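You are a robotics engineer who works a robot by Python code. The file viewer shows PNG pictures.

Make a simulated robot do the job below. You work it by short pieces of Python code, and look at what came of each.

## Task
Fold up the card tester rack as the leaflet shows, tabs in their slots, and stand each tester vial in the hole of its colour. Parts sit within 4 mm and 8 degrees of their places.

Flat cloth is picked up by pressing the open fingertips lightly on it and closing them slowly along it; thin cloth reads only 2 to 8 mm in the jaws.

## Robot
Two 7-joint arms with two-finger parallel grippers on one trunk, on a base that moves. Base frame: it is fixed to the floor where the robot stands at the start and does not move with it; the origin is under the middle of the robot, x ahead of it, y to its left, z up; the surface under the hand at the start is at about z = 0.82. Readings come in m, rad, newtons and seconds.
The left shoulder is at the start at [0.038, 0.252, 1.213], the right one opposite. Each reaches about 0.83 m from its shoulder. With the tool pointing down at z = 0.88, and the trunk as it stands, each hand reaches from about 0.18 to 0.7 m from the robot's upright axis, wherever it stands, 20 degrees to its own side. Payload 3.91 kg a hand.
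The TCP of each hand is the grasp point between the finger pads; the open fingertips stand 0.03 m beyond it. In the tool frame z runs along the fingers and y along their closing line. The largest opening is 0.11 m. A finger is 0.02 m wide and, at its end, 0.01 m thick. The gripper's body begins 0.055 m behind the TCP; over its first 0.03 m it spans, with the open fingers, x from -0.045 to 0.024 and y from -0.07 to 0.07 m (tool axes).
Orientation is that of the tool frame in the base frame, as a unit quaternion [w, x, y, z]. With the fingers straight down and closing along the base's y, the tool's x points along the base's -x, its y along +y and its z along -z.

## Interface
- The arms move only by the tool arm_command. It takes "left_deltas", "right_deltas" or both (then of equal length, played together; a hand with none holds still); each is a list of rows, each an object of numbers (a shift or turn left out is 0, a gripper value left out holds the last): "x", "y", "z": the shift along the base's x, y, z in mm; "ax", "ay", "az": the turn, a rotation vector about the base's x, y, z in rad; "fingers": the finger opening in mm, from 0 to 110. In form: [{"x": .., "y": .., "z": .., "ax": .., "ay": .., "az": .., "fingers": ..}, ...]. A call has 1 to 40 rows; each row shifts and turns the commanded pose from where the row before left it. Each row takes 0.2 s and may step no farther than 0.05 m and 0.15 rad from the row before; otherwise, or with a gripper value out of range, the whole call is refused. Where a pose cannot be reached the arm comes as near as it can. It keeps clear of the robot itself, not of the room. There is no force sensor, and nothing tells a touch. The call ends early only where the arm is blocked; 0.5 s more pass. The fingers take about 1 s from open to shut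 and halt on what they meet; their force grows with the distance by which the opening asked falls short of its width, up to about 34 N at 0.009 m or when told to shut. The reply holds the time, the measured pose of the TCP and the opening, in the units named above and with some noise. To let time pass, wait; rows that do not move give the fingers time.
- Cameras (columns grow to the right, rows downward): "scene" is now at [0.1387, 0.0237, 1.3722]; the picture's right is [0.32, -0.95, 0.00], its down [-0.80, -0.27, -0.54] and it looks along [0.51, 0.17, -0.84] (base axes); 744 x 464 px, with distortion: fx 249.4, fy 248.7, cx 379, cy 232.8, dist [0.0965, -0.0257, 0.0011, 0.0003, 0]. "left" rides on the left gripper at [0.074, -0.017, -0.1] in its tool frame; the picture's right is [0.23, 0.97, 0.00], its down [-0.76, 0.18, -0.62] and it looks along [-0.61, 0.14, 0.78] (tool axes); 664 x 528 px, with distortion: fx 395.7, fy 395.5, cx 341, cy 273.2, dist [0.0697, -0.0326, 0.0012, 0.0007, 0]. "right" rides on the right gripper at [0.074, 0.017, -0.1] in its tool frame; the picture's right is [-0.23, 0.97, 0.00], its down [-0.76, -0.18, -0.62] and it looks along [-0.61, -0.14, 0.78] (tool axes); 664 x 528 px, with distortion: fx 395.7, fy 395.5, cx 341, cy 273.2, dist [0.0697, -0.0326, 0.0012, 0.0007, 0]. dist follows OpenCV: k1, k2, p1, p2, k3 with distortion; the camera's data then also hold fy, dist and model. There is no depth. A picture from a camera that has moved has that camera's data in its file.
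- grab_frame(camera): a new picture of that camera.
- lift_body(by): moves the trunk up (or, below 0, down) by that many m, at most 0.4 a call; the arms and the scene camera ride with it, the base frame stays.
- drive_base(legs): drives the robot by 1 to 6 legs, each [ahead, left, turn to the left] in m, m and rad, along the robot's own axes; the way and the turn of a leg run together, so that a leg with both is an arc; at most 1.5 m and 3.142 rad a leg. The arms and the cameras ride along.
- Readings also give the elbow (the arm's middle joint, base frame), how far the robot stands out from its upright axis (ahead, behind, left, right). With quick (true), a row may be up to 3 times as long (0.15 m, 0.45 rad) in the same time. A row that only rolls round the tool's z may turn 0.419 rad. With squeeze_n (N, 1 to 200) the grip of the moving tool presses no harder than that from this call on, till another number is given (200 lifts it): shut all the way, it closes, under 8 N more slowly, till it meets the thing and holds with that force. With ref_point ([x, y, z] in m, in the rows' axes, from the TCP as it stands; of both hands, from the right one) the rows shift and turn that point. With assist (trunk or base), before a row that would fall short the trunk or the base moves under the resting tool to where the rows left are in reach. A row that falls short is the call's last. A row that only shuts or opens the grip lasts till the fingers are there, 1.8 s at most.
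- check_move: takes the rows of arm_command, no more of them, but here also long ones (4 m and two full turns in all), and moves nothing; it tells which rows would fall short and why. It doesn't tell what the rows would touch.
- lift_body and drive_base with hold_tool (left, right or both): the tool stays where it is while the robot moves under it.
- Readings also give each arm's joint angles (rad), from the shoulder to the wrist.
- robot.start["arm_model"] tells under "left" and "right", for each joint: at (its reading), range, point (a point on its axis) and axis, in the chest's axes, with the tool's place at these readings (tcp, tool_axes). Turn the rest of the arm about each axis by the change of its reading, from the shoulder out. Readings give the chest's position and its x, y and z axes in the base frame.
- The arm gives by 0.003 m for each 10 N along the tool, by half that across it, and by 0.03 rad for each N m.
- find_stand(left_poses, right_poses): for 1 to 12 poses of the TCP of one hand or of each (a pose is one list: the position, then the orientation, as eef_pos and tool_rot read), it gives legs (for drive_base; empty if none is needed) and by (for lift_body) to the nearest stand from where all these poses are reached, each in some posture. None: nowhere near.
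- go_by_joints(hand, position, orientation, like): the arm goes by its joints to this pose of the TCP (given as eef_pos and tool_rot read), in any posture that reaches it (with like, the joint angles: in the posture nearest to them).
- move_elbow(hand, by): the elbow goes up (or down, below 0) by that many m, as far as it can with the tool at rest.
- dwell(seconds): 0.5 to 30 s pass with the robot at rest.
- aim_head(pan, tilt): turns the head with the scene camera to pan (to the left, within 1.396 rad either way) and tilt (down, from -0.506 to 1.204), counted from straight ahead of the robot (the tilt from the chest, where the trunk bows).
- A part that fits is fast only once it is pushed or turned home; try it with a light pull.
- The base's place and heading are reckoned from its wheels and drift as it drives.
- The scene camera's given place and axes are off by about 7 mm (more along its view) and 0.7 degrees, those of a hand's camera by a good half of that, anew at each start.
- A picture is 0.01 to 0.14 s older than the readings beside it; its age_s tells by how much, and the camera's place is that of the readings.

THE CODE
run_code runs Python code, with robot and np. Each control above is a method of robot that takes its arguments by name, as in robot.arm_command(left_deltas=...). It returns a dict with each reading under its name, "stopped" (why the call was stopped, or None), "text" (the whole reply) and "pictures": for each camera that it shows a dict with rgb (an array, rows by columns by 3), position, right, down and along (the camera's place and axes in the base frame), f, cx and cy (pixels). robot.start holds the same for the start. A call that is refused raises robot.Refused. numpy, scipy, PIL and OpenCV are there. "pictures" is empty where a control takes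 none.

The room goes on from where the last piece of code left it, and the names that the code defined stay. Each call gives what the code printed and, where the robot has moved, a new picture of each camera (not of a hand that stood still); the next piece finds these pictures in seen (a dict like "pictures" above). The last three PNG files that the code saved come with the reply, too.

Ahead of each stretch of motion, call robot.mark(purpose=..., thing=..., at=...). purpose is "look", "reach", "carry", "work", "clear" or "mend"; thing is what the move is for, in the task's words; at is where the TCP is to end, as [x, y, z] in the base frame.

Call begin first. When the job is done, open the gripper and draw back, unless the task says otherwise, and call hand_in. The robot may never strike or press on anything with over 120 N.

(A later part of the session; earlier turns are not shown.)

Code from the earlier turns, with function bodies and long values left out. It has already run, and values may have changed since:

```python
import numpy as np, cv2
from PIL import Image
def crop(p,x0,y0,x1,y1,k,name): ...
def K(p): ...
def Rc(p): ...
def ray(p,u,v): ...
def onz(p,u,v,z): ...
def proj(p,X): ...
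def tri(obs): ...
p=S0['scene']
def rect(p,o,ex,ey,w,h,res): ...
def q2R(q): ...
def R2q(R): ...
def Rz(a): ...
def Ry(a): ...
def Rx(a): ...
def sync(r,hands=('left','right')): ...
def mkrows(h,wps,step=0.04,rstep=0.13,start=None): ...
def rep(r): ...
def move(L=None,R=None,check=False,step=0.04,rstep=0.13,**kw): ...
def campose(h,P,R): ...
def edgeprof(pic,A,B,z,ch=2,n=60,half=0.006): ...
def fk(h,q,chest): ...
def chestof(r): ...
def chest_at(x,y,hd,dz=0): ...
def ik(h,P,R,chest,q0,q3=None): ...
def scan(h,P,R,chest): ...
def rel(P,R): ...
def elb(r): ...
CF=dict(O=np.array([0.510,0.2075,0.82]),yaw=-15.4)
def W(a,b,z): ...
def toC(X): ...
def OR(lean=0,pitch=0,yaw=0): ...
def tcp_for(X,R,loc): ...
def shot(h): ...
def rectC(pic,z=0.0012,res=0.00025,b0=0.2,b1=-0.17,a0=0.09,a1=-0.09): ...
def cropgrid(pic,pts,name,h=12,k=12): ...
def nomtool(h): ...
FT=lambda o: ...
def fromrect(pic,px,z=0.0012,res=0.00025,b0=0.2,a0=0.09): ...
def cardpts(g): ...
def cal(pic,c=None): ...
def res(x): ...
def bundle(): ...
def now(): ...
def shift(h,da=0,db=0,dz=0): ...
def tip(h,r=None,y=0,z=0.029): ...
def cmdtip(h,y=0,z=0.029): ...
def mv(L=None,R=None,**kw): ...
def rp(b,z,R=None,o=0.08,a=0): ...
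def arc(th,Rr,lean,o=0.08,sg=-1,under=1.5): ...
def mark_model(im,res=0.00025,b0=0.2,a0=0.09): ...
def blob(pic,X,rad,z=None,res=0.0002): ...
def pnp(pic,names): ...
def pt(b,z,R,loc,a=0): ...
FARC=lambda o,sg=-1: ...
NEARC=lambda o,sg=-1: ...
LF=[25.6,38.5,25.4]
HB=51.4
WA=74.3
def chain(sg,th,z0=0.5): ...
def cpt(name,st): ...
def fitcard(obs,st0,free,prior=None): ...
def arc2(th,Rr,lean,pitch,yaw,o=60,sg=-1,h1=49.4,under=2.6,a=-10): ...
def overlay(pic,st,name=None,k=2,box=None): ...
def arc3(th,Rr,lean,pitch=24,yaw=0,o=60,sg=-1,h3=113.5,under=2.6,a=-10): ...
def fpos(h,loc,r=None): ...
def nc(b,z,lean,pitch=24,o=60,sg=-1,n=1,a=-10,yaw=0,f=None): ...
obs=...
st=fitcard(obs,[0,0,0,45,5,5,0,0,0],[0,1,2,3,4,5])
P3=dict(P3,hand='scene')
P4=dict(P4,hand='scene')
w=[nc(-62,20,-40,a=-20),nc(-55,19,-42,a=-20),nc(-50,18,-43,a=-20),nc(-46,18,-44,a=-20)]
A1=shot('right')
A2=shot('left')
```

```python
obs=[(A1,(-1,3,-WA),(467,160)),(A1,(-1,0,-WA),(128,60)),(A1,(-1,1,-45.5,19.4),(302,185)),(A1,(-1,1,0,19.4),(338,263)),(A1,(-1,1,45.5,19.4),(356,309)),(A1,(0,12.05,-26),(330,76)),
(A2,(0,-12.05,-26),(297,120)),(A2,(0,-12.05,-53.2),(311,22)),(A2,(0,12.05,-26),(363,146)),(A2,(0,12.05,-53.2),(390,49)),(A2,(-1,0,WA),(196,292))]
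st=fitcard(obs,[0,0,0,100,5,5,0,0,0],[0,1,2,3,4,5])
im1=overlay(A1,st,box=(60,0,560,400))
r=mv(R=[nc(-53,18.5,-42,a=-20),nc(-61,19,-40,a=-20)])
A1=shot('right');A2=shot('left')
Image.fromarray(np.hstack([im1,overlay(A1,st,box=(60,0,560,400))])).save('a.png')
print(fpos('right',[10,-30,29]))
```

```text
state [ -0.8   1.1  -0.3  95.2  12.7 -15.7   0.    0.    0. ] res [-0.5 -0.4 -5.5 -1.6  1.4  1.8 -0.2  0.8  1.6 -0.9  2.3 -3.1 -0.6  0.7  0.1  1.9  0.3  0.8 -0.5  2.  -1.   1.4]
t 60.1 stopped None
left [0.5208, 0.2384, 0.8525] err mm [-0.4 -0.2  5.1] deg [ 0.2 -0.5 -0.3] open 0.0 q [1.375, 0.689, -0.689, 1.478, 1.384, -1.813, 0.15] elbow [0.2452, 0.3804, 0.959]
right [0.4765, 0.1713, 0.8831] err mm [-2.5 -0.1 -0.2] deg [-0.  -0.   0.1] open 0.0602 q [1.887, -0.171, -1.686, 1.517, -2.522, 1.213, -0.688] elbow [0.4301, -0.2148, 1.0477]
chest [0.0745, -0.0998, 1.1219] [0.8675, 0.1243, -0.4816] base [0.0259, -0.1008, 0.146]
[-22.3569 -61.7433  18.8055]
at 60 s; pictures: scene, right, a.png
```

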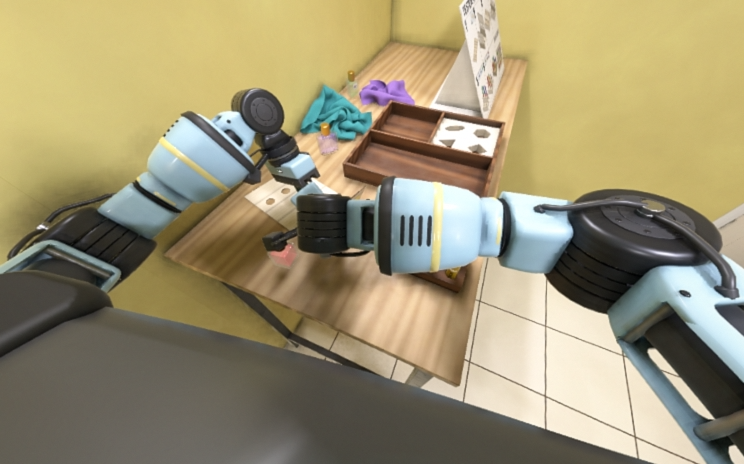

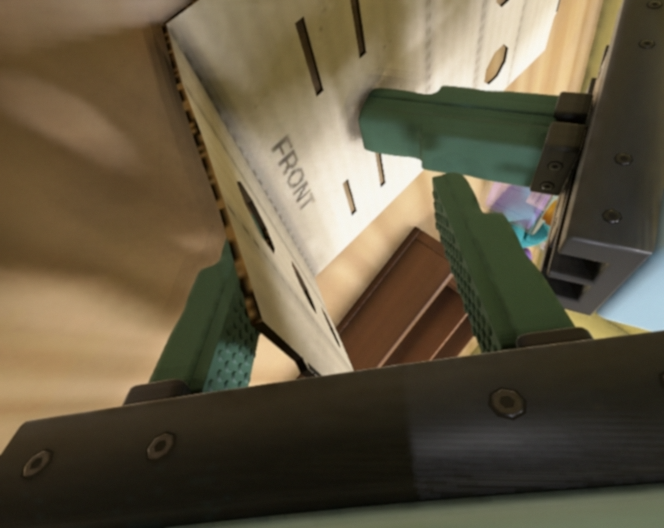

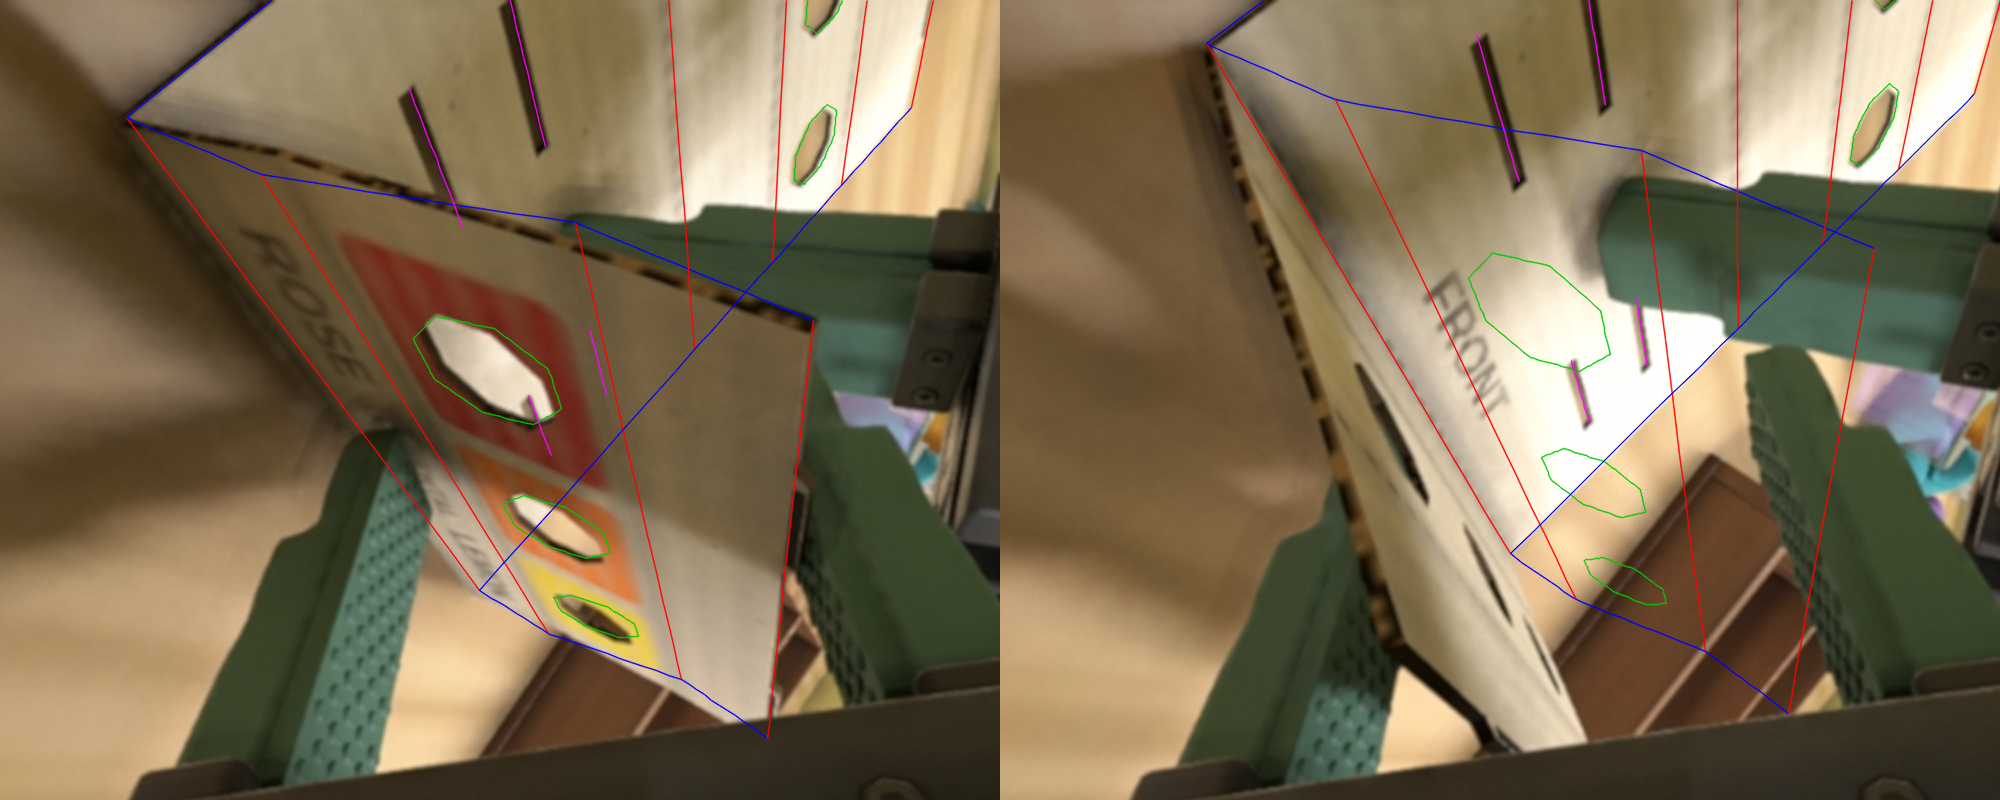

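```python
obs=[(A1,(-1,3,-WA),(261,320)),(A1,(-1,0,-WA),(167,23)),(A1,(-1,0,WA),(315,276)),(A1,(-1,1,-45.5,19.4),(256,216)),(A1,(-1,1,0,19.4),(303.5,286)),(A1,(-1,1,45.5,19.4),(331.5,328)),(A1,(0,12.05,-26),(362,56)),(A1,(0,-12.05,-26),(320,93.5)),(A1,(0,-12.05,39.6),(350,197))]
st=fitcard(obs,[0,0,0,68,0,0,0,0,0],[0,1,2,3,4,5])
Image.fromarray(np.hstack([overlay(A1,st,box=(60,0,560,400)),overlay(A2,st,box=(0,0,400,400))])).save('a.png')
for loc in([10,-30,29],[-10,-30,29]): 
    f=fpos('right',loc);d=np.array([f[1]-st[1]+HB,f[2]-0.5]);t=np.radians(st[3]);print(f,'normal dist',-d[0]*np.sin(t)-d[1]*np.cos(t))
```

```text
state [ 0.4  1.2 -0.7 65.8  1.8 -1.6  0.   0.   0. ] res [-0.1 -0.1 -0.5  0.6 -0.5  1.5  0.7  0.4  0.2  0.8 -1.  -0.8  1.2 -1.2  0.4 -1.1  0.1  0.7]
[-22.3569 -61.7433  18.8055] normal dist 3.0687586199985937
[ -4.0871 -66.9547  25.0548] normal dist 5.267040343789592
at 60 s; pictures: a.png
```

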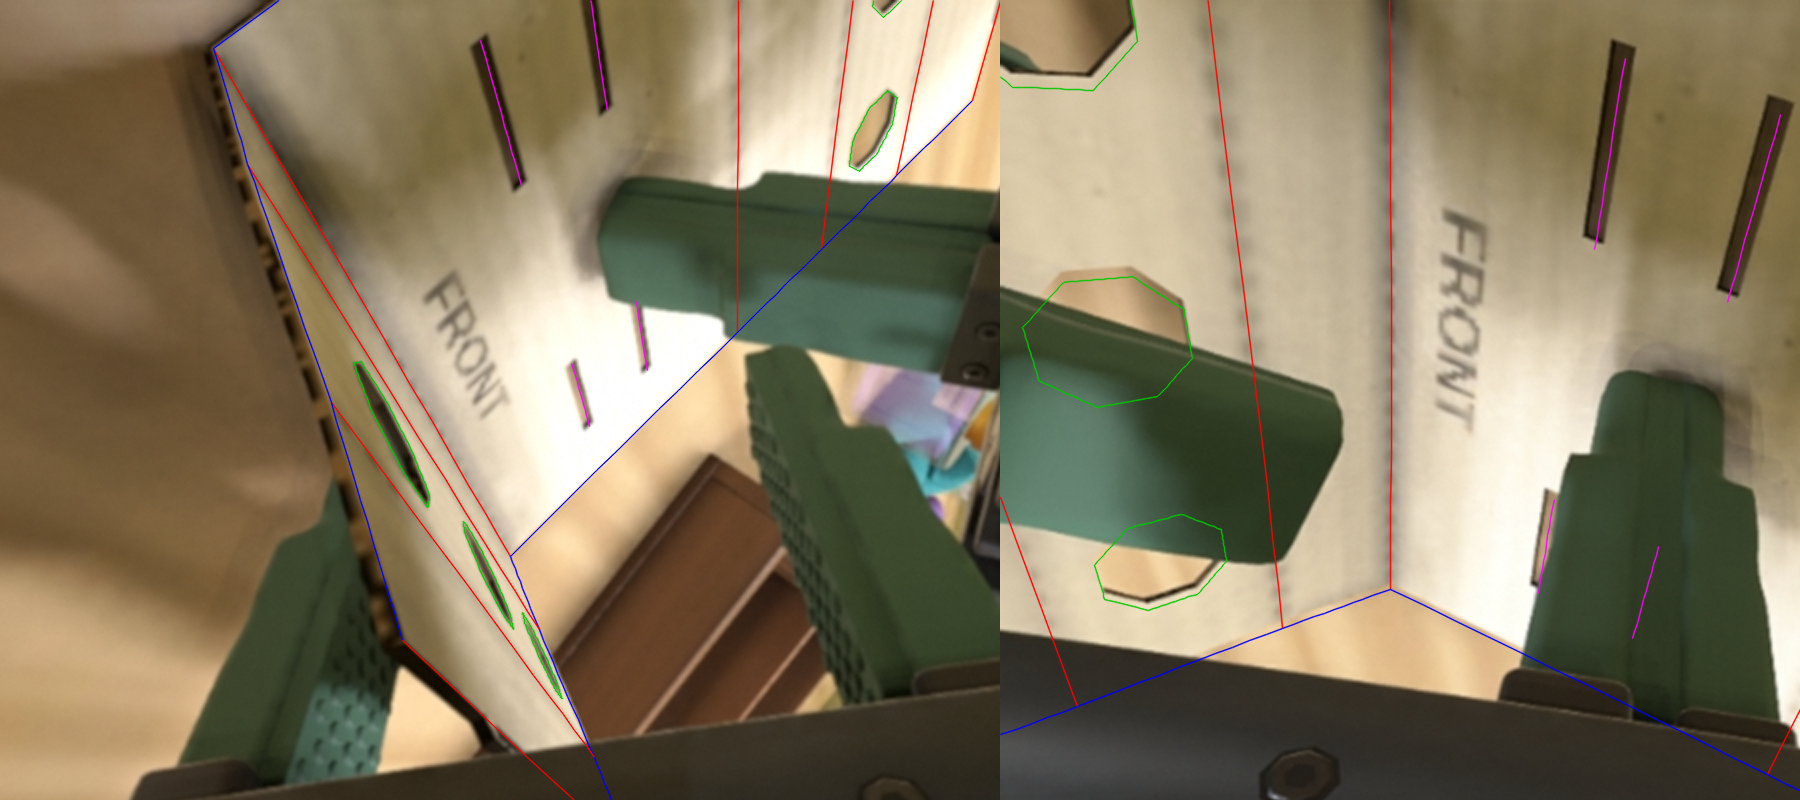

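```python
r=mv(R=[nc(-72,19,-38,a=-20),nc(-84,19,-36,a=-20)])
A1=shot('right');A2=shot('left')
print(fpos('right',[10,-30,29]))
for th in(66,55,45,35): print(th,proj(cal(A1),cpt((-1,3,-WA),[0.4,1.2,-0.7,th,0,0,0,0,0])))
Image.fromarray(A2['rgb']).save('a.png')
```

```text
t 61.0 stopped None
left [0.5208, 0.2384, 0.8525] err mm [-0.4 -0.2  5.1] deg [ 0.2 -0.5 -0.2] open 0.0 q [1.375, 0.689, -0.689, 1.478, 1.384, -1.813, 0.15] elbow [0.2452, 0.3804, 0.959]
right [0.4729, 0.1527, 0.8831] err mm [-0.7  0.6  0.1] deg [-0.  -0.2  0.1] open 0.0597 q [1.906, -0.14, -1.686, 1.576, -2.464, 1.271, -0.714] elbow [0.4335, -0.2261, 1.0551]
chest [0.0745, -0.0998, 1.1219] [0.8675, 0.1243, -0.4816] base [0.0259, -0.1008, 0.144]
[-20.7425 -83.5777  19.1465]
66 [[343.4745 235.0904]]
55 [[242.722  263.6057]]
45 [[154.8003 273.7529]]
35 [[ 77.0622 269.4224]]
at 61 s; pictures: scene, right, a.png
```

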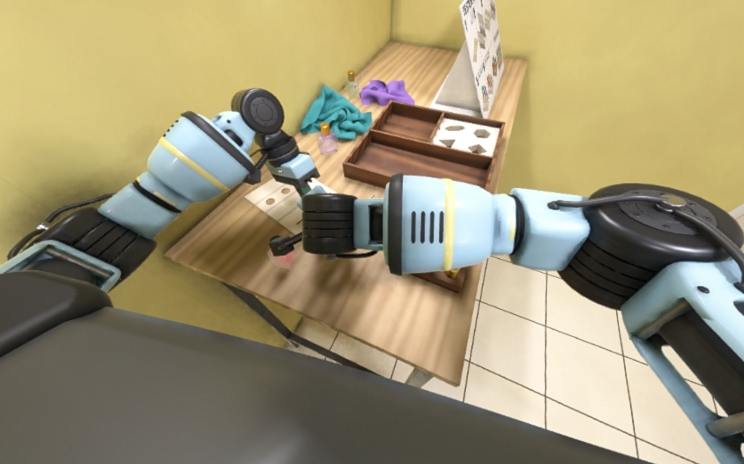

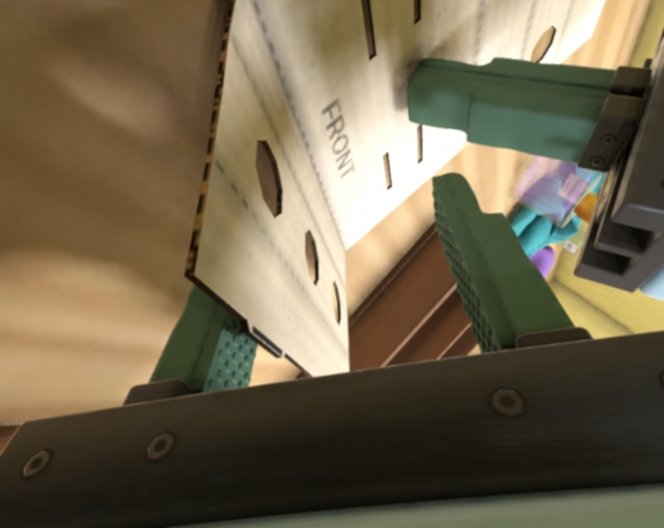

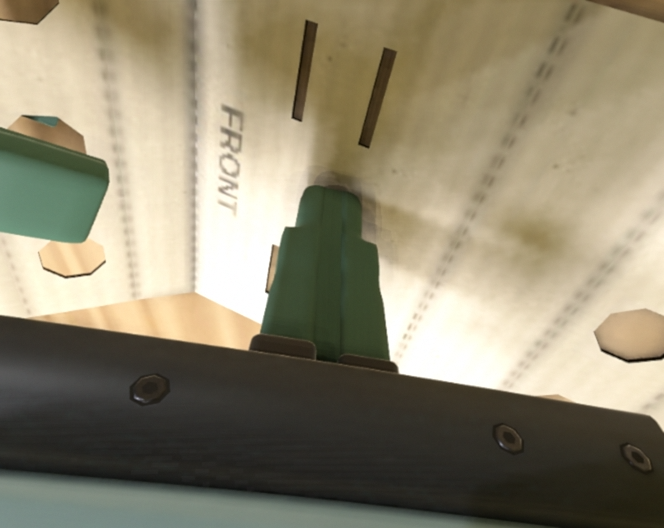

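```python
import math
obs=[(A1,(-1,3,-WA),(194,273)),(A1,(-1,0,WA),(346,250)),(A1,(-1,1,-45.5,19.4),(269,178)),(A1,(-1,1,0,19.4),(312,256)),(A1,(-1,1,45.5,19.4),(337,302)),(A1,(0,-12.05,-26),(373,57)),(A1,(0,-12.05,39.6),(388,170)),(A2,(-1,1,WA),(133,300)),(A2,(-1,0,WA),(195,292)),(A2,(0,-12.05,-26),(297,120))]
st=fitcard(obs,[0,0,0,50,0,0,0,0,0],[0,1,2,3,4,5])
# planar quasi-static model: u inward from hinge 1, z up, mm / N
def fing(c,lam,o):
    """c: centre of the fingertips; lam>0: wrist outward. returns polygons (ccw) of inner and outer finger"""
    l=math.radians(lam);up=(-math.sin(l),math.cos(l));n=(math.cos(l),math.sin(l));out=[]
    for sg in(1,-1):
        pts=[(0,0),(7,0),(10,3),(10,25),(16,27),(16,85),(0,85)]
        out.append([(c[0]+sg*(o/2+a)*n[0]+b*up[0],c[1]+sg*(o/2+a)*n[1]+b*up[1]) for a,b in (pts if sg>0 else pts[::-1])])
    return out
class Sim:
    def __init__(S,L,rest,mu=1.0,ty=50,hard=0.0,k=50.,fb=6.,muc=0.4,obst=None):
        S.L=L;S.r=[math.radians(x_) for x_ in rest];S.q=np.array(S.r+[0.]);S.mu=mu;S.ty=math.radians(ty);S.h=hard;S.k=k;S.fb=fb;S.muc=muc;S.C={};S.obst=obst;S.fbase=0;S.prev=None
    def pts(S,q):
        P=[(q[3]*50,0.)];a=0
        for l,t in zip(S.L,q): a+=t;P.append((P[-1][0]-l*math.cos(a),P[-1][1]+l*math.sin(a)))
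        return P
    def mom(S,i,t):
        e=t-S.r[i];c=S.h/(1-S.h)*S.r[i];tr=e-c
        dp=(abs(tr)-S.ty)*(1-S.h)*(1 if tr>0 else -1) if abs(tr)>S.ty else 0
        return S.k*(e-dp),dp
    def contacts(S,P,polys):
        cs=[]
        for fi,pl in enumerate(polys):
            m=len(pl)
            for j in(1,2,3):
                x,z=P[j];best=None;inside=False
                for e in range(m):
                    ax,az=pl[e];bx,bz=pl[(e+1)%m];dx,dz=bx-ax,bz-az;ll=dx*dx+dz*dz
                    t=min(1,max(0,((x-ax)*dx+(z-az)*dz)/ll));px,pz=ax+t*dx,az+t*dz;d=math.hypot(x-px,z-pz)
                    if best is None or d<best[0]: best=(d,e,t,px,pz)
                    if (az>z)!=(bz>z) and x<ax+(z-az)*dx/dz: inside=not inside
                d,e,t,px,pz=best
                if inside or d<1:
                    sg=-1 if inside else 1;d=max(d,1e-9);cs.append((('v',fi,j),j-1,1.0,fi,e,t,sg*(x-px)/d,sg*(z-pz)/d,1-sg*d))
            for e,(x,z) in enumerate(pl):
                for j in range(3):
                    ax,az=P[j];dx,dz=P[j+1][0]-ax,P[j+1][1]-az;t=((x-ax)*dx+(z-az)*dz)/S.L[j]**2
                    if 0<t<1:
                        d=((x-ax)*dz-(z-az)*dx)/S.L[j]
                        if abs(d)<1: sg=-1 if d>0 else 1;cs.append((('e',fi,e,j),j,t,fi,e,0.,sg*dz/S.L[j],-sg*dx/S.L[j],1-abs(d)))
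        return cs
    def force(S,q,polys,q0,P0,polys0):
        P=S.pts(q);g=np.zeros(4);C={};dps=[]
        for i in range(3): m,dp=S.mom(i,q[i]);g[i]=-m;dps.append(dp)
        for key,j,t,fi,e,tt,nx,nz,pen in S.contacts(P,polys):
            mix=lambda A,B,t:(A[0]+t*(B[0]-A[0]),A[1]+t*(B[1]-A[1]))
            m=len(polys[fi]);a=mix(P[j],P[j+1],t);a0=mix(P0[j],P0[j+1],t);b=mix(polys[fi][e],polys[fi][(e+1)%m],tt);b0=mix(polys0[fi][e],polys0[fi][(e+1)%m],tt)
            sl=(a[0]-a0[0]-b[0]+b0[0])*(-nz)+(a[1]-a0[1]-b[1]+b0[1])*nx
            N=8*pen;mu=S.mu if fi<2 else S.muc;T=max(-mu*N,min(mu*N,S.C.get(key,(0,0))[1]-8*sl));C[key]=(N,T,a)
            fx,fz=N*nx-T*nz,N*nz+T*nx
            for i in range(j+1): g[i]+=fx*(a[1]-P[i][1])-fz*(a[0]-P[i][0])
            if fi<2: g[3]+=fx*50
        fb=max(-S.fb,min(S.fb,S.fbase-8*50*(q[3]-q0[3])));g[3]+=fb*50
        return g-(q-q0)*np.array([120,60,20,100]),C,dps,fb
    def allp(S,polys,q):
        u=q[3]*50;o=[[(u+8,-20),(u+200,-20),(u+200,-1),(u+8,-1)]]
        if S.obst: o.append([(u+a,b) for a,b in S.obst])
        return polys+o
    def step(S,polys):
        q0=S.q.copy();P0=S.pts(q0);p0=S.allp(S.prev or polys,q0);q=q0+getattr(S,'dq',0)
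        F=lambda q:S.force(q,S.allp(polys,q),q0,P0,p0)
        g=F(q)[0]
        for it in range(25):
            if np.abs(g).max()<0.05: break
            J=np.array([(F(q+1e-6*e)[0]-g)/1e-6 for e in np.eye(4)]).T;d=-np.linalg.solve(J,g);d*=min(1,0.03/np.abs(d).max())
            for al in(1,.5,.25,.1,.03):
                g2=F(q+al*d)[0]
                if np.linalg.norm(g2)<np.linalg.norm(g): break
            q=q+al*d;g=g2
        _,S.C,dps,S.fbase=F(q);S.r=[a+b for a,b in zip(S.r,dps)];S.dq=q-q0;S.q=q;S.prev=polys
def runsim(S,path,ds=0.2,draw=None,verbose=False):
    """path rows: (u,z of the inner pad's end, lean, opening[, base hold])"""
    def G(w): l=math.radians(w[2]);return fing((w[0]-w[3]/2*math.cos(l),w[1]-w[3]/2*math.sin(l)),w[2],w[3])
    fr=[];log=[]
    for A,B in zip(path[:-1],path[1:]):
        if len(B)>4: S.fb=B[4]
        A=np.array(A[:4],float);B_=np.array(B[:4],float);n=max(10,int(np.abs(np.array(G(A))[:,:3]-np.array(G(B_))[:,:3]).max()/ds))
        for i in range(1,n+1): S.step(G(A+(B_-A)*i/n))
        log.append(np.degrees(S.q[:3]).round())
        if verbose: print(B,np.degrees(S.q[:3]).round(),'base %.1f'%(S.q[3]*50),'tip',np.round(S.pts(S.q)[3],1),{k:(round(v[0],1),round(v[1],1)) for k,v in S.C.items()})
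        im=np.full((260,300,3),255,np.uint8);T=lambda p_:np.round(np.array(p_)*[1.6,-1.6]+[120,245]).astype(np.int32)
        for pl in S.allp(G(B_),S.q): cv2.fillPoly(im,[T(pl)],(120,170,120))
        cv2.polylines(im,[T(S.pts(S.q))],False,(200,0,0),2);fr.append(im)
    if draw:
        while len(fr)%6: fr.append(fr[0]*0+255)
        Image.fromarray(np.vstack([np.hstack(fr[i:i+6]) for i in range(0,len(fr),6)])).save(draw)
    return log
def outer(u,z,lam,o): l=math.radians(lam);return (round(u+o*math.cos(l),1),round(z+o*math.sin(l),1),lam,o)
path=[outer(-32,19,36,76),outer(-5,18,42,76),outer(10.5,17.5,44,76),outer(10.5,17.5,44,70),outer(9,16,40,67),outer(4,13,34,64),outer(-1,10,26,61),outer(-2,8,18,57),outer(-2,6,10,52),outer(-1,5,3,46),outer(-1,4,0,40)]
import time;t0=time.time()
runsim(Sim(LF,[50,0,0]),path,draw='a.png',verbose=True);print(time.time()-t0)
```

```text
state [-0.8  0.6 -0.3 47.   6.1 -3.8  0.   0.   0. ] res [-0.  -0.4 -0.1  0.6  0.1 -0.6 -0.1  0.  -0.4 -0.4 -0.5 -1.   0.   0.9  2.4  0.1 -0.9  0.9 -1.9  0.3]
(51.5, 68.9, 42, 76) [77.  0.  0.] base 0.2 tip [-20.6  87. ] {('e', 1, 6, 0): (np.float64(1.3), np.float64(-1.3))}
(65.2, 70.3, 44, 76) [122.   0.   0.] base 0.4 tip [48.  75.8] {('e', 1, 6, 0): (np.float64(2.2), np.float64(2.2))}
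(60.9, 66.1, 44, 70) [122.  -0.  -0.] base 0.4 tip [48.2 75.7] {('e', 1, 6, 0): (np.float64(2.2), np.float64(2.1))}
(60.3, 59.1, 40, 67) [121.  -3.  -1.] base 0.1 tip [42.5 78.8] {('e', 1, 6, 0): (np.float64(2.6), np.float64(-2.6))}
(57.1, 48.8, 34, 64) [110.  -0.  -0.] base 0.2 tip [30.1 84.4] {('e', 1, 6, 0): (np.float64(2.4), np.float64(-2.4))}
(53.8, 36.7, 26, 61) [88. -0. -0.] base 0.2 tip [-3.  89.4] {('e', 1, 6, 0): (np.float64(1.3), np.float64(-1.3))}
(52.2, 25.6, 18, 57) [81. -0. -0.] base 0.1 tip [-13.7  88.4] {('e', 1, 6, 0): (np.float64(0.9), np.float64(-0.9))}
(49.2, 15.0, 10, 52) [80.  0. -0.] base 0.1 tip [-15.5  88.1] {('v', 1, 1): (0.2, -0.2), ('v', 1, 2): (0.0, -0.0), ('e', 1, 6, 0): (np.float64(0.1), np.float64(-0.1))}
(44.9, 7.4, 3, 46) [87. -0. -0.] base 0.1 tip [-4.4 89.4] {('v', 1, 1): (0.4, -0.4), ('e', 1, 6, 0): (np.float64(0.7), np.float64(-0.7))}
(39.0, 4.0, 0, 40) [90.  0. -0.] base 0.1 tip [ 0.  89.5] {('v', 1, 1): (0.6, -0.6), ('v', 1, 2): (0.0, -0.0)}
4.425330638885498
at 61 s; pictures: a.png
```

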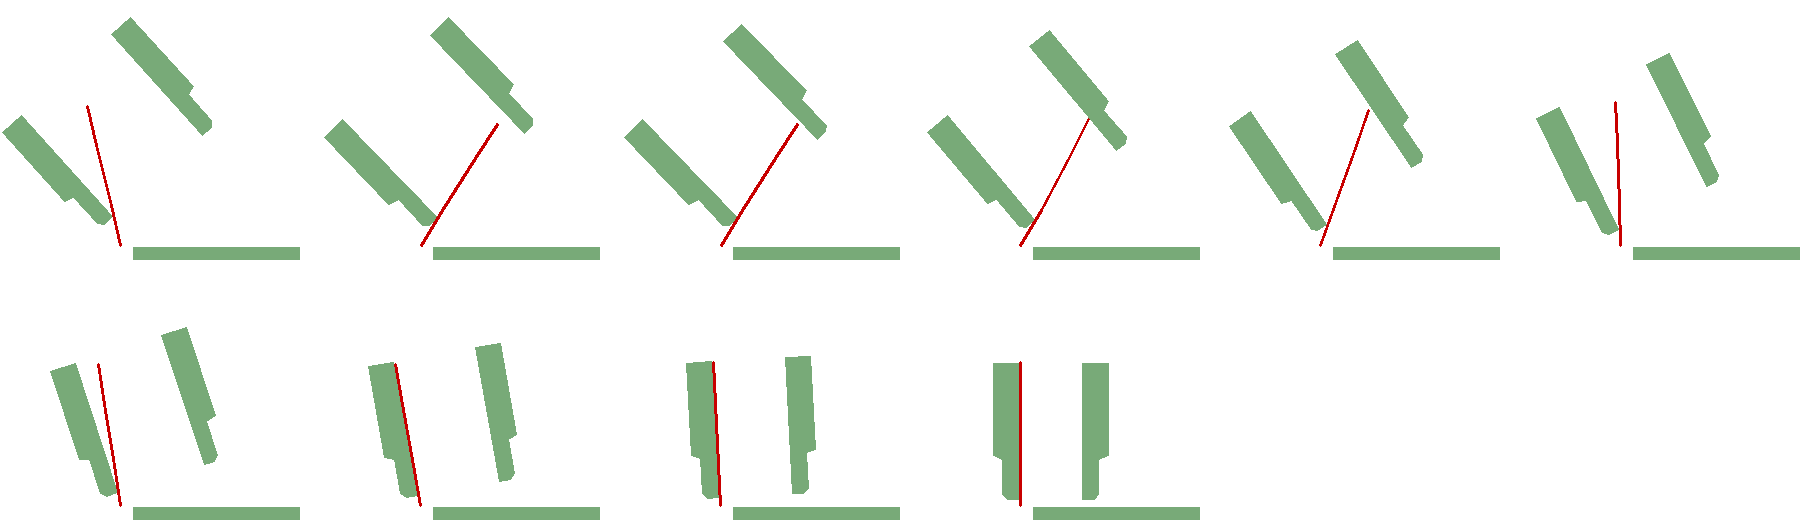

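```python
pathF=[(-62,52,0,40),(-35,70,0,50),(-5,76,0,60),(25,68,0,75),(48,53,0,90),(65,34,0,100),(74,16,0,100),(76,7,0,100,0.6),(68,8,0,84,0.6),(58,9,0,66,0.6),(49,10,0,52,0.6),(40,10,0,41,0.6)]
runsim(Sim(LF,[50,0,0]),pathF,draw='a.png',verbose=True)
for mu in(0.4,0.6,0.8,1.2):
    for hard in(0,0.4):
        print(mu,hard,[l.tolist() for l in runsim(Sim(LF,[50,0,0],mu=mu,hard=hard,ty=50 if hard==0 else 20),pathF)[4:]])
```

```text
(-35, 70, 0, 50) [ 71.   1. -11.] base -2.9 tip [-35.   83.2] {('v', 0, 3): (7.9, -7.9), ('e', 0, 1, 2): (np.float64(6.8), np.float64(6.8))}
(-5, 76, 0, 60) [50. -0.  0.] base -2.3 tip [-59.8  68.6] {}
(25, 68, 0, 75) [50. -0. -0.] base -2.3 tip [-59.8  68.6] {}
(48, 53, 0, 90) [48. -1. -0.] base -2.3 tip [-62.7  66. ] {('e', 1, 4, 2): (np.float64(0.0), np.float64(0.0))}
(65, 34, 0, 100) [42. -4. -0.] base -2.2 tip [-72.2  55.8] {('e', 1, 5, 1): (np.float64(0.1), np.float64(0.1))}
(74, 16, 0, 100) [28. -7. -0.] base -2.2 tip [-84.5  34.8] {('e', 1, 5, 1): (np.float64(0.6), np.float64(0.6))}
(76, 7, 0, 100, 0.6) [13. -8. -0.] base 0.6 tip [-88.1  10.4] {('e', 1, 5, 1): (np.float64(1.1), np.float64(0.7))}
(68, 8, 0, 84, 0.6) [14. -8. -0.] base 8.3 tip [-79.9  13.5] {('e', 1, 5, 1): (np.float64(1.0), np.float64(0.7))}
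(58, 9, 0, 66, 0.6) [16. -8. -0.] base 16.1 tip [-71.7  16.6] {('e', 1, 5, 1): (np.float64(1.0), np.float64(0.8))}
(49, 10, 0, 52, 0.6) [18. -7.  0.] base 20.8 tip [-66.3  19.7] {('e', 1, 5, 1): (np.float64(0.9), np.float64(0.8))}
(40, 10, 0, 41, 0.6) [18. -7. -0.] base 22.8 tip [-64.3  19.6] {('e', 1, 5, 1): (np.float64(1.0), np.float64(0.8))}
0.4 0 [[41.0, -5.0, -0.0], [27.0, -8.0, -0.0], [13.0, -8.0, -0.0], [17.0, -0.0, -0.0], [28.0, -0.0, -0.0], [41.0, -0.0, 0.0], [46.0, -0.0, -0.0]]
0.4 0.4 [[30.0, -0.0, 0.0], [25.0, -1.0, -0.0], [11.0, -2.0, -0.0], [17.0, -0.0, -0.0], [19.0, -0.0, -0.0], [19.0, -0.0, -0.0], [19.0, 0.0, -0.0]]
0.6 0 [[41.0, -5.0, -0.0], [27.0, -8.0, -0.0], [13.0, -8.0, -0.0], [16.0, -0.0, -0.0], [19.0, -0.0, -0.0], [25.0, -0.0, -0.0], [27.0, -0.0, -0.0]]
0.6 0.4 [[30.0, 0.0, -0.0], [25.0, -1.0, -0.0], [11.0, -2.0, -0.0], [17.0, -0.0, -0.0], [19.0, -0.0, -0.0], [19.0, -0.0, -0.0], [19.0, -0.0, 0.0]]
0.8 0 [[41.0, -5.0, -0.0], [27.0, -8.0, -0.0], [13.0, -9.0, -0.0], [14.0, -9.0, -0.0], [16.0, -8.0, -0.0], [18.0, -6.0, -0.0], [19.0, -4.0, -0.0]]
0.8 0.4 [[30.0, -0.0, 0.0], [25.0, -1.0, -0.0], [11.0, -2.0, -0.0], [17.0, -0.0, -0.0], [19.0, -0.0, -0.0], [19.0, -0.0, 0.0], [19.0, -0.0, 0.0]]
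1.2 0 [[42.0, -4.0, -0.0], [28.0, -6.0, -0.0], [13.0, -7.0, -0.0], [14.0, -7.0, -0.0], [16.0, -7.0, 0.0], [18.0, -6.0, -0.0], [18.0, -6.0, 0.0]]
1.2 0.4 [[30.0, -0.0, 0.0], [26.0, -1.0, -0.0], [12.0, -1.0, -0.0], [19.0, -0.0, -0.0], [19.0, -0.0, 0.0], [19.0, -0.0, 0.0], [19.0, -0.0, 0.0]]
at 61 s; pictures: a.png
```

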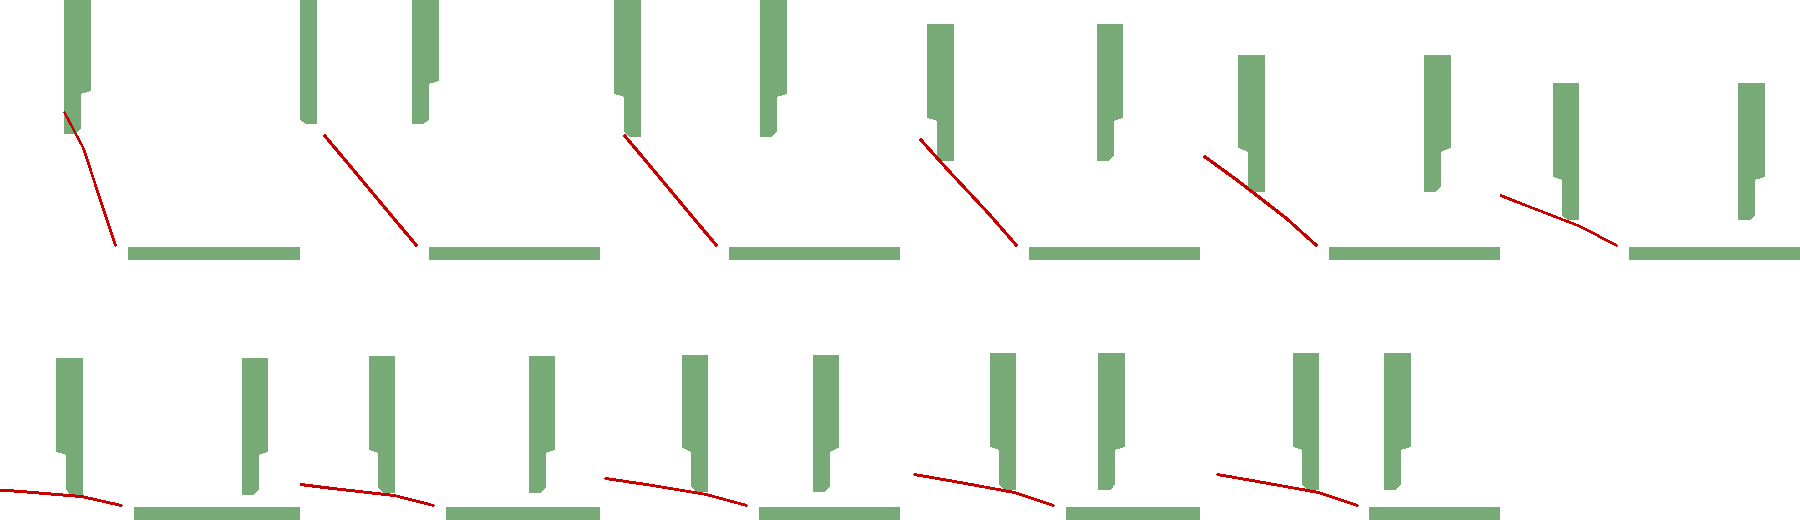

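```python
pathF=[(-72,56,0,40),(-45,70,0,50),(-8,76,0,60),(25,68,0,75),(48,53,0,90),(65,34,0,100),(74,16,0,100),(76,7,0,100,0.6),(68,8,0,84,0.6),(58,9,0,66,0.6),(49,10,0,52,0.6),(40,10,0,41,0.6)]
runsim(Sim(LF,[50,0,0]),pathF,draw='a.png',verbose=True)
for mu in(0.4,0.6,0.8,1.2):
    for hard in(0,0.4):
        print(mu,hard,[l.tolist() for l in runsim(Sim(LF,[50,0,0],mu=mu,hard=hard,ty=50 if hard==0 else 20),pathF)[4:]])
```

```text
(-45, 70, 0, 50) [61.  8.  3.] base 0.0 tip [-34.   82.5] {('v', 0, 3): (0.1, 0.1)}
(-8, 76, 0, 60) [79. 18.  5.] base 0.0 tip [ 4.9 88.2] {('e', 0, 2, 2): (np.float64(0.3), np.float64(0.3))}
(25, 68, 0, 75) [95. 29.  8.] base 0.1 tip [41.  76.2] {('e', 0, 2, 2): (np.float64(0.4), np.float64(0.4))}
(48, 53, 0, 90) [114.  31.   8.] base 0.1 tip [64.7 56.9] {('e', 0, 1, 2): (np.float64(0.5), np.float64(0.5))}
(65, 34, 0, 100) [131.  32.   9.] base 0.1 tip [78.8 34. ] {('e', 0, 1, 2): (np.float64(0.4), np.float64(0.4))}
(74, 16, 0, 100) [146.  31.   8.] base 0.1 tip [85.1 14.1] {('e', 0, 0, 2): (np.float64(0.5), np.float64(0.5))}
(76, 7, 0, 100, 0.6) [153.  31.   8.] base 0.0 tip [86.1  3.9] {('e', 0, 0, 2): (np.float64(0.5), np.float64(0.5))}
(68, 8, 0, 84, 0.6) [140.  38.  18.] base -4.2 tip [78.3  9.9] {('v', 0, 3): (0.0, -0.0), ('e', 0, 2, 2): (np.float64(0.6), np.float64(-0.5))}
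(58, 9, 0, 66, 0.6) [140.  38.  18.] base -14.2 tip [68.3 10.9] {('v', 0, 3): (0.0, -0.0), ('e', 0, 2, 2): (np.float64(0.6), np.float64(-0.5))}
(49, 10, 0, 52, 0.6) [146.  33.  11.] base -16.1 tip [68.6 10.3] {('e', 0, 2, 2): (np.float64(0.6), np.float64(-0.6)), ('e', 1, 6, 0): (np.float64(0.5), np.float64(0.5))}
(40, 10, 0, 41, 0.6) [145.  37.   7.] base -20.3 tip [64.2  9.9] {('v', 0, 2): (0.8, np.float64(0.1)), ('e', 0, 2, 2): (np.float64(0.6), np.float64(0.2))}
0.4 0 [[128.0, 36.0, 12.0], [143.0, 34.0, 9.0], [150.0, 35.0, 10.0], [135.0, 28.0, 10.0], [134.0, 27.0, 6.0], [131.0, 30.0, 8.0], [131.0, 30.0, 8.0]]
0.4 0.4 [[94.0, 75.0, 10.0], [47.0, 38.0, -3.0], [48.0, 38.0, -3.0], [54.0, 38.0, -4.0], [58.0, 34.0, -5.0], [60.0, 32.0, -5.0], [60.0, 33.0, -5.0]]
0.6 0 [[129.0, 34.0, 11.0], [144.0, 33.0, 9.0], [151.0, 33.0, 9.0], [142.0, 39.0, 15.0], [144.0, 38.0, 9.0], [143.0, 38.0, 9.0], [143.0, 38.0, 10.0]]
0.6 0.4 [[99.0, 71.0, 9.0], [47.0, 38.0, -3.0], [48.0, 39.0, -3.0], [53.0, 38.0, -3.0], [57.0, 35.0, -4.0], [61.0, 31.0, -6.0], [61.0, 31.0, -6.0]]
0.8 0 [[130.0, 33.0, 10.0], [145.0, 32.0, 8.0], [152.0, 32.0, 8.0], [140.0, 39.0, 18.0], [140.0, 38.0, 18.0], [146.0, 34.0, 11.0], [145.0, 37.0, 7.0]]
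0.8 0.4 [[101.0, 67.0, 13.0], [46.0, 37.0, 3.0], [46.0, 38.0, 3.0], [52.0, 38.0, 0.0], [55.0, 35.0, -0.0], [59.0, 31.0, 0.0], [59.0, 31.0, 0.0]]
1.2 0 [[132.0, 31.0, 9.0], [147.0, 30.0, 7.0], [153.0, 30.0, 8.0], [132.0, 30.0, 15.0], [132.0, 30.0, 13.0], [133.0, 28.0, 8.0], [128.0, 18.0, 7.0]]
1.2 0.4 [[107.0, 61.0, 12.0], [115.0, 67.0, 13.0], [48.0, 36.0, 3.0], [52.0, 38.0, 0.0], [55.0, 35.0, -0.0], [59.0, 31.0, 0.0], [59.0, 31.0, 0.0]]
at 61 s; pictures: a.png
```

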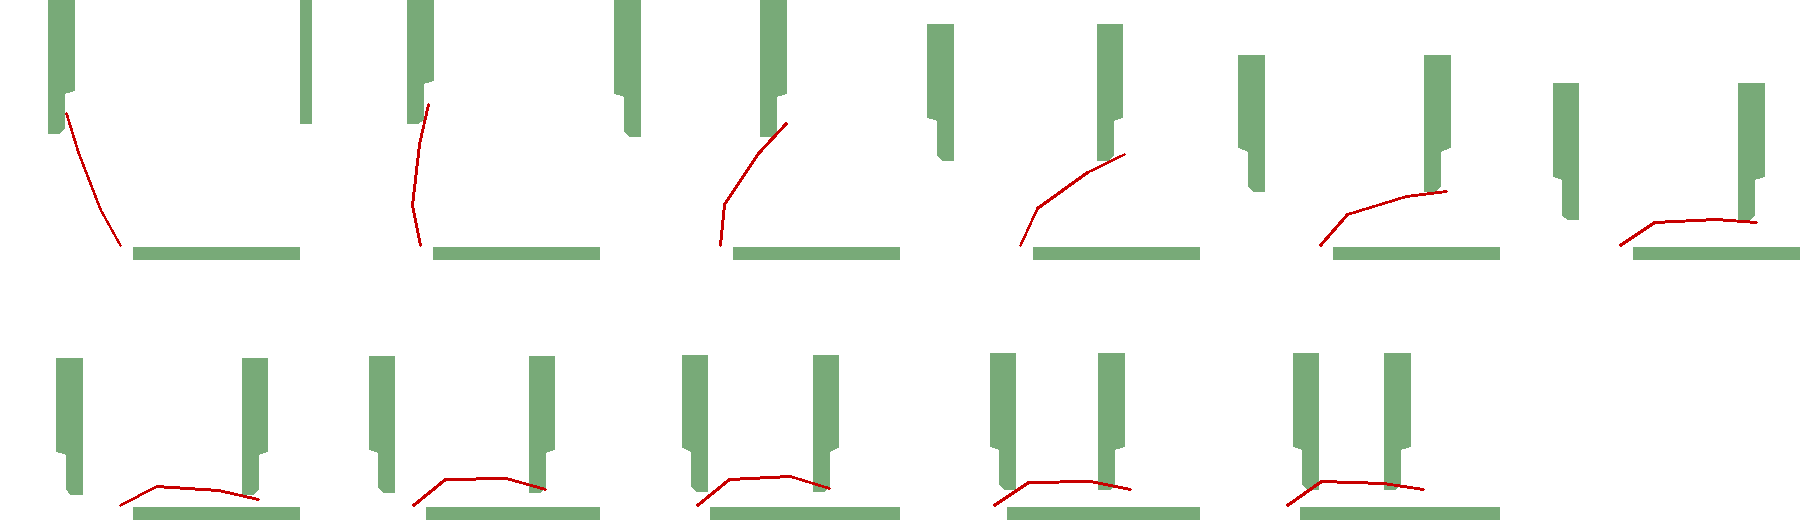

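```python
def contacts(S,P,polys):
    cs=[]
    for fi,pl in enumerate(polys):
        m=len(pl)
        xs=[a for a,b in pl];zs=[b for a,b in pl]
        for j in(1,2,3):
            x,z=P[j];best=None;inside=False
            if x<min(xs)-1 or x>max(xs)+1 or z<min(zs)-1 or z>max(zs)+1: continue
            for e in range(m):
                ax,az=pl[e];bx,bz=pl[(e+1)%m];dx,dz=bx-ax,bz-az;ll=dx*dx+dz*dz
                t=min(1,max(0,((x-ax)*dx+(z-az)*dz)/ll));px,pz=ax+t*dx,az+t*dz;d=math.hypot(x-px,z-pz)
                if best is None or d<best[0]: best=(d,e,t,px,pz)
                if (az>z)!=(bz>z) and x<ax+(z-az)*dx/dz: inside=not inside
            d,e,t,px,pz=best
            if inside or d<1:
                sg=-1 if inside else 1;d=max(d,1e-9);cs.append((('v',fi,j),j-1,1.0,fi,e,t,sg*(x-px)/d,sg*(z-pz)/d,1-sg*d))
        for e,(x,z) in enumerate(pl):
            for j in range(3):
                ax,az=P[j];dx,dz=P[j+1][0]-ax,P[j+1][1]-az;t=((x-ax)*dx+(z-az)*dz)/S.L[j]**2
                if 0<t<1:
                    d=((x-ax)*dz-(z-az)*dx)/S.L[j]
                    if fi<2 and -1<d<(3 if t<0.97 else 0): cs.append((('e',fi,e,j),j,t,fi,e,0.,dz/S.L[j],-dx/S.L[j],1+d))
                    if fi==3 and -3<d<1 and t<0.97 and z>10: cs.append((('e',fi,e,j),j,t,fi,e,0.,-dz/S.L[j],dx/S.L[j],1-d))
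    return cs
Sim.contacts=contacts
def sstep(S,polys,depth=0):
    q0=S.q.copy();P0=S.pts(q0);prev=S.prev or polys;p0=S.allp(prev,q0)
    F=lambda q:S.force(q,S.allp(polys,q),q0,P0,p0)
    best=None
    for q in(q0+getattr(S,'dq',0),q0.copy()):
        g=F(q)[0]
        for it in range(20):
            if np.abs(g).max()<0.1: break
            J=np.array([(F(q+1e-6*e)[0]-g)/1e-6 for e in np.eye(4)]).T;d=-np.linalg.solve(J,g);d*=min(1,0.01/np.abs(d).max())
            for al in(1,.5,.25,.1,.03,0):
                g2=F(q+al*d)[0]
                if np.linalg.norm(g2)<np.linalg.norm(g): break
            if al==0:
                for _ in range(15): q=q+g*np.array([1.2e-5,2e-5,1e-4,1e-5]);g=F(q)[0]
            else: q=q+al*d;g=g2
        if best is None or np.linalg.norm(g)<best[0]: best=(np.linalg.norm(g),q)
        if best[0]<0.3: break
    q=best[1];_,S.C,dps,S.fbase=F(q);S.r=[a+b for a,b in zip(S.r,dps)];S.dq=q-q0;S.q=q;S.prev=polys
Sim.step=sstep
pathF=[(-72,56,0,40),(-45,70,0,50),(-8,76,0,60),(25,68,0,75),(48,53,0,90),(65,34,0,100),(75,16,0,100),(78,4,0,100,0.6),(78,4,0,80,0.6),(68,5,0,69,0.6),(58,6,0,59,0.6),(49,6,0,50,0.6),(40,6,0,41,0.6)]
runsim(Sim(LF,[50,0,0]),pathF,draw='a.png',verbose=True)
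for mu in(0.4,0.6,0.8,1.2):
    print(mu,[l.tolist() for l in runsim(Sim(LF,[50,0,0],mu=mu),pathF)[5:]])
```

```text
(-45, 70, 0, 50) [61.  8.  3.] base 0.0 tip [-34.   82.5] {('v', 0, 3): (0.1, 0.1)}
(-8, 76, 0, 60) [79. 18.  5.] base 0.0 tip [ 4.9 88.2] {('e', 0, 2, 2): (np.float64(0.3), np.float64(0.3))}
(25, 68, 0, 75) [95. 29.  8.] base 0.1 tip [41.  76.2] {('e', 0, 2, 2): (np.float64(0.4), np.float64(0.4))}
(48, 53, 0, 90) [114.  31.   8.] base 0.1 tip [64.7 56.9] {('e', 0, 1, 2): (np.float64(0.5), np.float64(0.5))}
(65, 34, 0, 100) [131.  32.   9.] base 0.1 tip [78.8 34. ] {('e', 0, 1, 2): (np.float64(0.4), np.float64(0.4))}
(75, 16, 0, 100) [146.  31.   8.] base 0.1 tip [85.  14.2] {('e', 0, 0, 2): (np.float64(0.5), np.float64(0.5))}
(78, 4, 0, 100, 0.6) [154.  32.   9.] base 0.0 tip [86.  1.] {('e', 0, 0, 2): (np.float64(0.5), np.float64(0.5))}
(78, 4, 0, 80, 0.6) [154.  32.   9.] base 0.0 tip [86.  1.] {('e', 0, 0, 2): (np.float64(0.5), np.float64(0.4))}
(68, 5, 0, 69, 0.6) [145.  41.  15.] base -6.7 tip [76.2  0.7] {('e', 0, 0, 2): (np.float64(0.8), np.float64(-0.8)), ('e', 1, 6, 0): (np.float64(0.8), np.float64(0.7))}
(58, 6, 0, 59, 0.6) [142.  50.   5.] base -7.2 tip [74.8 -0. ] {('e', 0, 0, 2): (np.float64(1.4), np.float64(-1.4)), ('e', 1, 6, 0): (np.float64(0.8), np.float64(0.8)), ('v', 2, 3): (0.3, 0.1)}
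(49, 6, 0, 50, 0.6) [151.  40.  -0.] base -10.0 tip [75.2 -0. ] {('e', 0, 0, 1): (np.float64(0.9), np.float64(-0.9)), ('e', 1, 6, 0): (np.float64(0.4), np.float64(0.4)), ('v', 2, 3): (0.0, 0.0)}
(40, 6, 0, 41, 0.6) [155.  37.  -4.] base -11.6 tip [74.5 -0. ] {('e', 0, 0, 1): (np.float64(1.4), np.float64(-1.4)), ('e', 1, 6, 0): (np.float64(0.8), np.float64(0.8)), ('v', 2, 3): (0.1, 0.1)}
0.4 [[143.0, 35.0, 10.0], [151.0, 35.0, 11.0], [151.0, 35.0, 11.0], [147.0, 41.0, 10.0], [151.0, 39.0, 3.0], [156.0, 34.0, -1.0], [159.0, 30.0, -1.0]]
0.6 [[144.0, 33.0, 9.0], [152.0, 34.0, 10.0], [152.0, 34.0, 10.0], [146.0, 41.0, 14.0], [149.0, 40.0, 7.0], [152.0, 38.0, -0.0], [157.0, 33.0, -1.0]]
0.8 [[145.0, 32.0, 9.0], [153.0, 33.0, 9.0], [153.0, 33.0, 9.0], [146.0, 41.0, 15.0], [148.0, 41.0, 7.0], [152.0, 38.0, -0.0], [157.0, 33.0, -2.0]]
1.2 [[146.0, 30.0, 8.0], [155.0, 31.0, 8.0], [155.0, 31.0, 8.0], [146.0, 40.0, 16.0], [134.0, 61.0, 4.0], [137.0, 62.0, -7.0], [132.0, 74.0, -20.0]]
at 61 s; pictures: a.png
```

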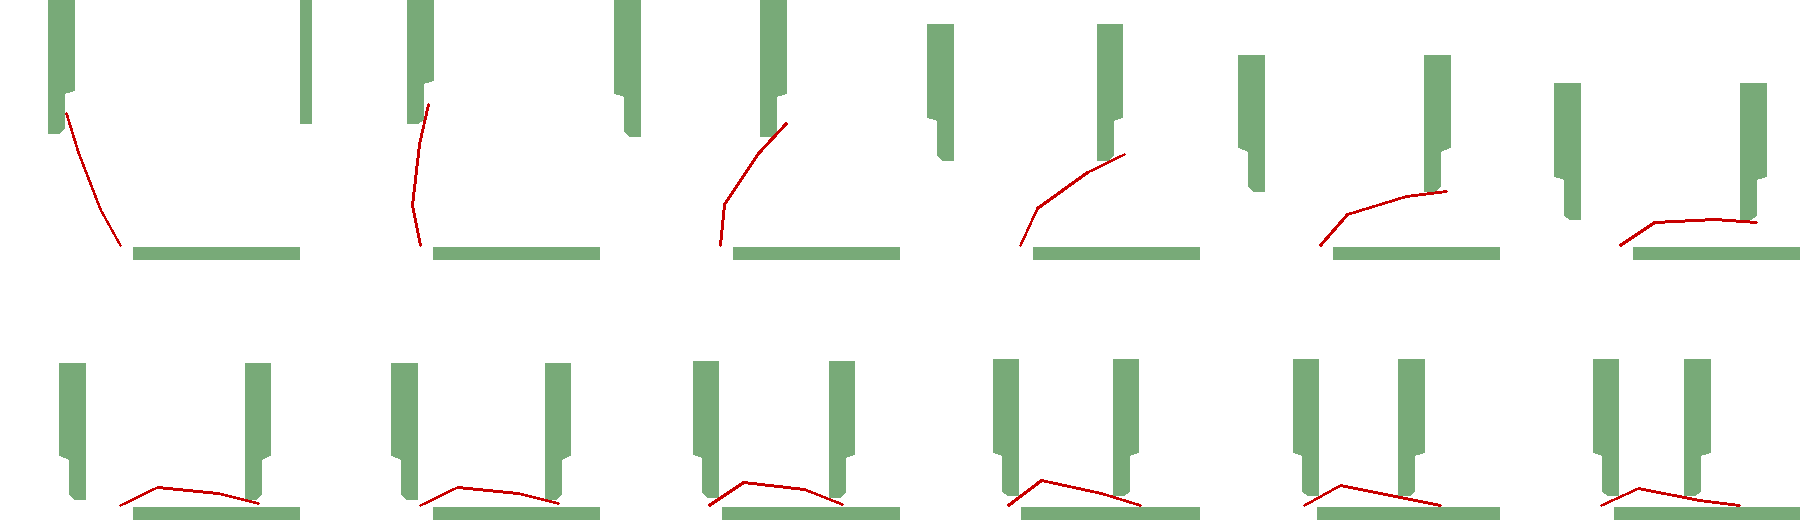

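```python
def summary(S,path,**k):
    lg=runsim(S,path,ds=0.3,**k);return ' '.join('%d/%d/%d'%tuple(l) for l in lg)+' tip %.0f,%.0f'%(S.pts(S.q)[3][0]-S.q[3]*50,S.pts(S.q)[3][1])
pF=[outer(-32,19,36,80),outer(-5,18,42,80),outer(9,17.5,44,80),outer(9,17.5,44,68),outer(7,15,36,66),outer(3,11,26,66),outer(0,7,16,64),outer(-1,5,8,60)+(0.6,),outer(-1,4,3,53),outer(-1,4,0,46),outer(-1,4,0,40)]
runsim(Sim(LF,[50,0,45]),pF,draw='a.png',verbose=True,ds=0.3)
for r3 in(30,45,70):
    for mu in(0.6,1.0): print(r3,mu,summary(Sim(LF,[50,0,r3],mu=mu),pF))
```

```text
(54.5, 71.5, 42, 80) [77.  0. 45.] base 0.2 tip [-1.4 84. ] {('e', 1, 6, 0): (np.float64(1.3), np.float64(-1.3))}
(66.5, 73.1, 44, 80) [118.   0.  45.] base 0.4 tip [54.9 63.9] {('e', 1, 6, 0): (np.float64(2.3), np.float64(2.3))}
(57.9, 64.7, 44, 68) [118.  -0.  45.] base 0.4 tip [55.2 63.7] {('e', 1, 6, 0): (np.float64(2.2), np.float64(2.0))}
(60.4, 53.8, 36, 66) [117.   3.  56.] base 0.1 tip [56.5 57.5] {('v', 0, 3): (0.6, np.float64(0.1)), ('e', 1, 6, 0): (np.float64(2.7), np.float64(-2.7))}
(62.3, 39.9, 26, 66) [109.  25.  64.] base 0.1 tip [59.2 44.1] {('v', 0, 3): (0.6, np.float64(0.4)), ('e', 1, 6, 0): (np.float64(1.5), np.float64(-1.5))}
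(61.5, 24.6, 16, 64) [92. -0. 45.] base 0.3 tip [21.5 81.3] {('e', 1, 6, 0): (np.float64(2.9), np.float64(-2.9))}
(58.4, 13.4, 8, 60, 0.6) [78.  4. 45.] base 2.4 tip [ 7.1 83.5] {('v', 1, 1): (0.1, -0.1), ('v', 1, 2): (0.1, -0.1)}
(51.9, 6.8, 3, 53) [82.  5. 45.] base 2.4 tip [13.8 82.7] {('v', 1, 1): (0.2, -0.2), ('v', 1, 2): (0.1, -0.1)}
(45.0, 4.0, 0, 46) [84.  6. 45.] base 2.4 tip [18.  81.9] {('v', 1, 1): (0.3, -0.3), ('v', 1, 2): (0.1, -0.1)}
(39.0, 4.0, 0, 40) [84.  6. 45.] base 2.4 tip [18.  81.9] {('v', 1, 1): (0.3, np.float64(-0.3)), ('v', 1, 2): (0.1, np.float64(-0.1))}
30 0.6 77/0/30 118/0/30 118/-1/33 117/2/55 108/25/63 96/39/61 81/1/30 85/2/30 88/2/30 88/2/30 tip 12,86
30 1.0 77/0/30 118/0/30 118/-1/33 117/2/55 108/24/63 100/49/64 97/63/65 90/76/72 90/75/88 90/74/103 tip 38,11
45 0.6 77/0/45 118/0/45 119/0/45 117/3/56 109/24/64 92/0/45 78/4/45 82/5/45 85/5/45 85/5/45 tip 16,82
45 1.0 77/0/45 118/0/45 118/0/45 117/3/56 109/25/64 92/0/45 78/4/45 82/5/45 84/6/45 84/6/45 tip 16,82
70 0.6 77/0/70 118/0/70 119/0/70 117/0/70 107/0/70 92/0/70 78/4/70 82/5/70 85/5/70 85/5/70 tip 21,73
70 1.0 77/0/70 118/0/70 118/0/70 117/0/70 107/0/70 92/0/70 78/4/70 82/5/70 84/6/70 84/6/70 tip 21,73
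at 61 s; pictures: a.png
```

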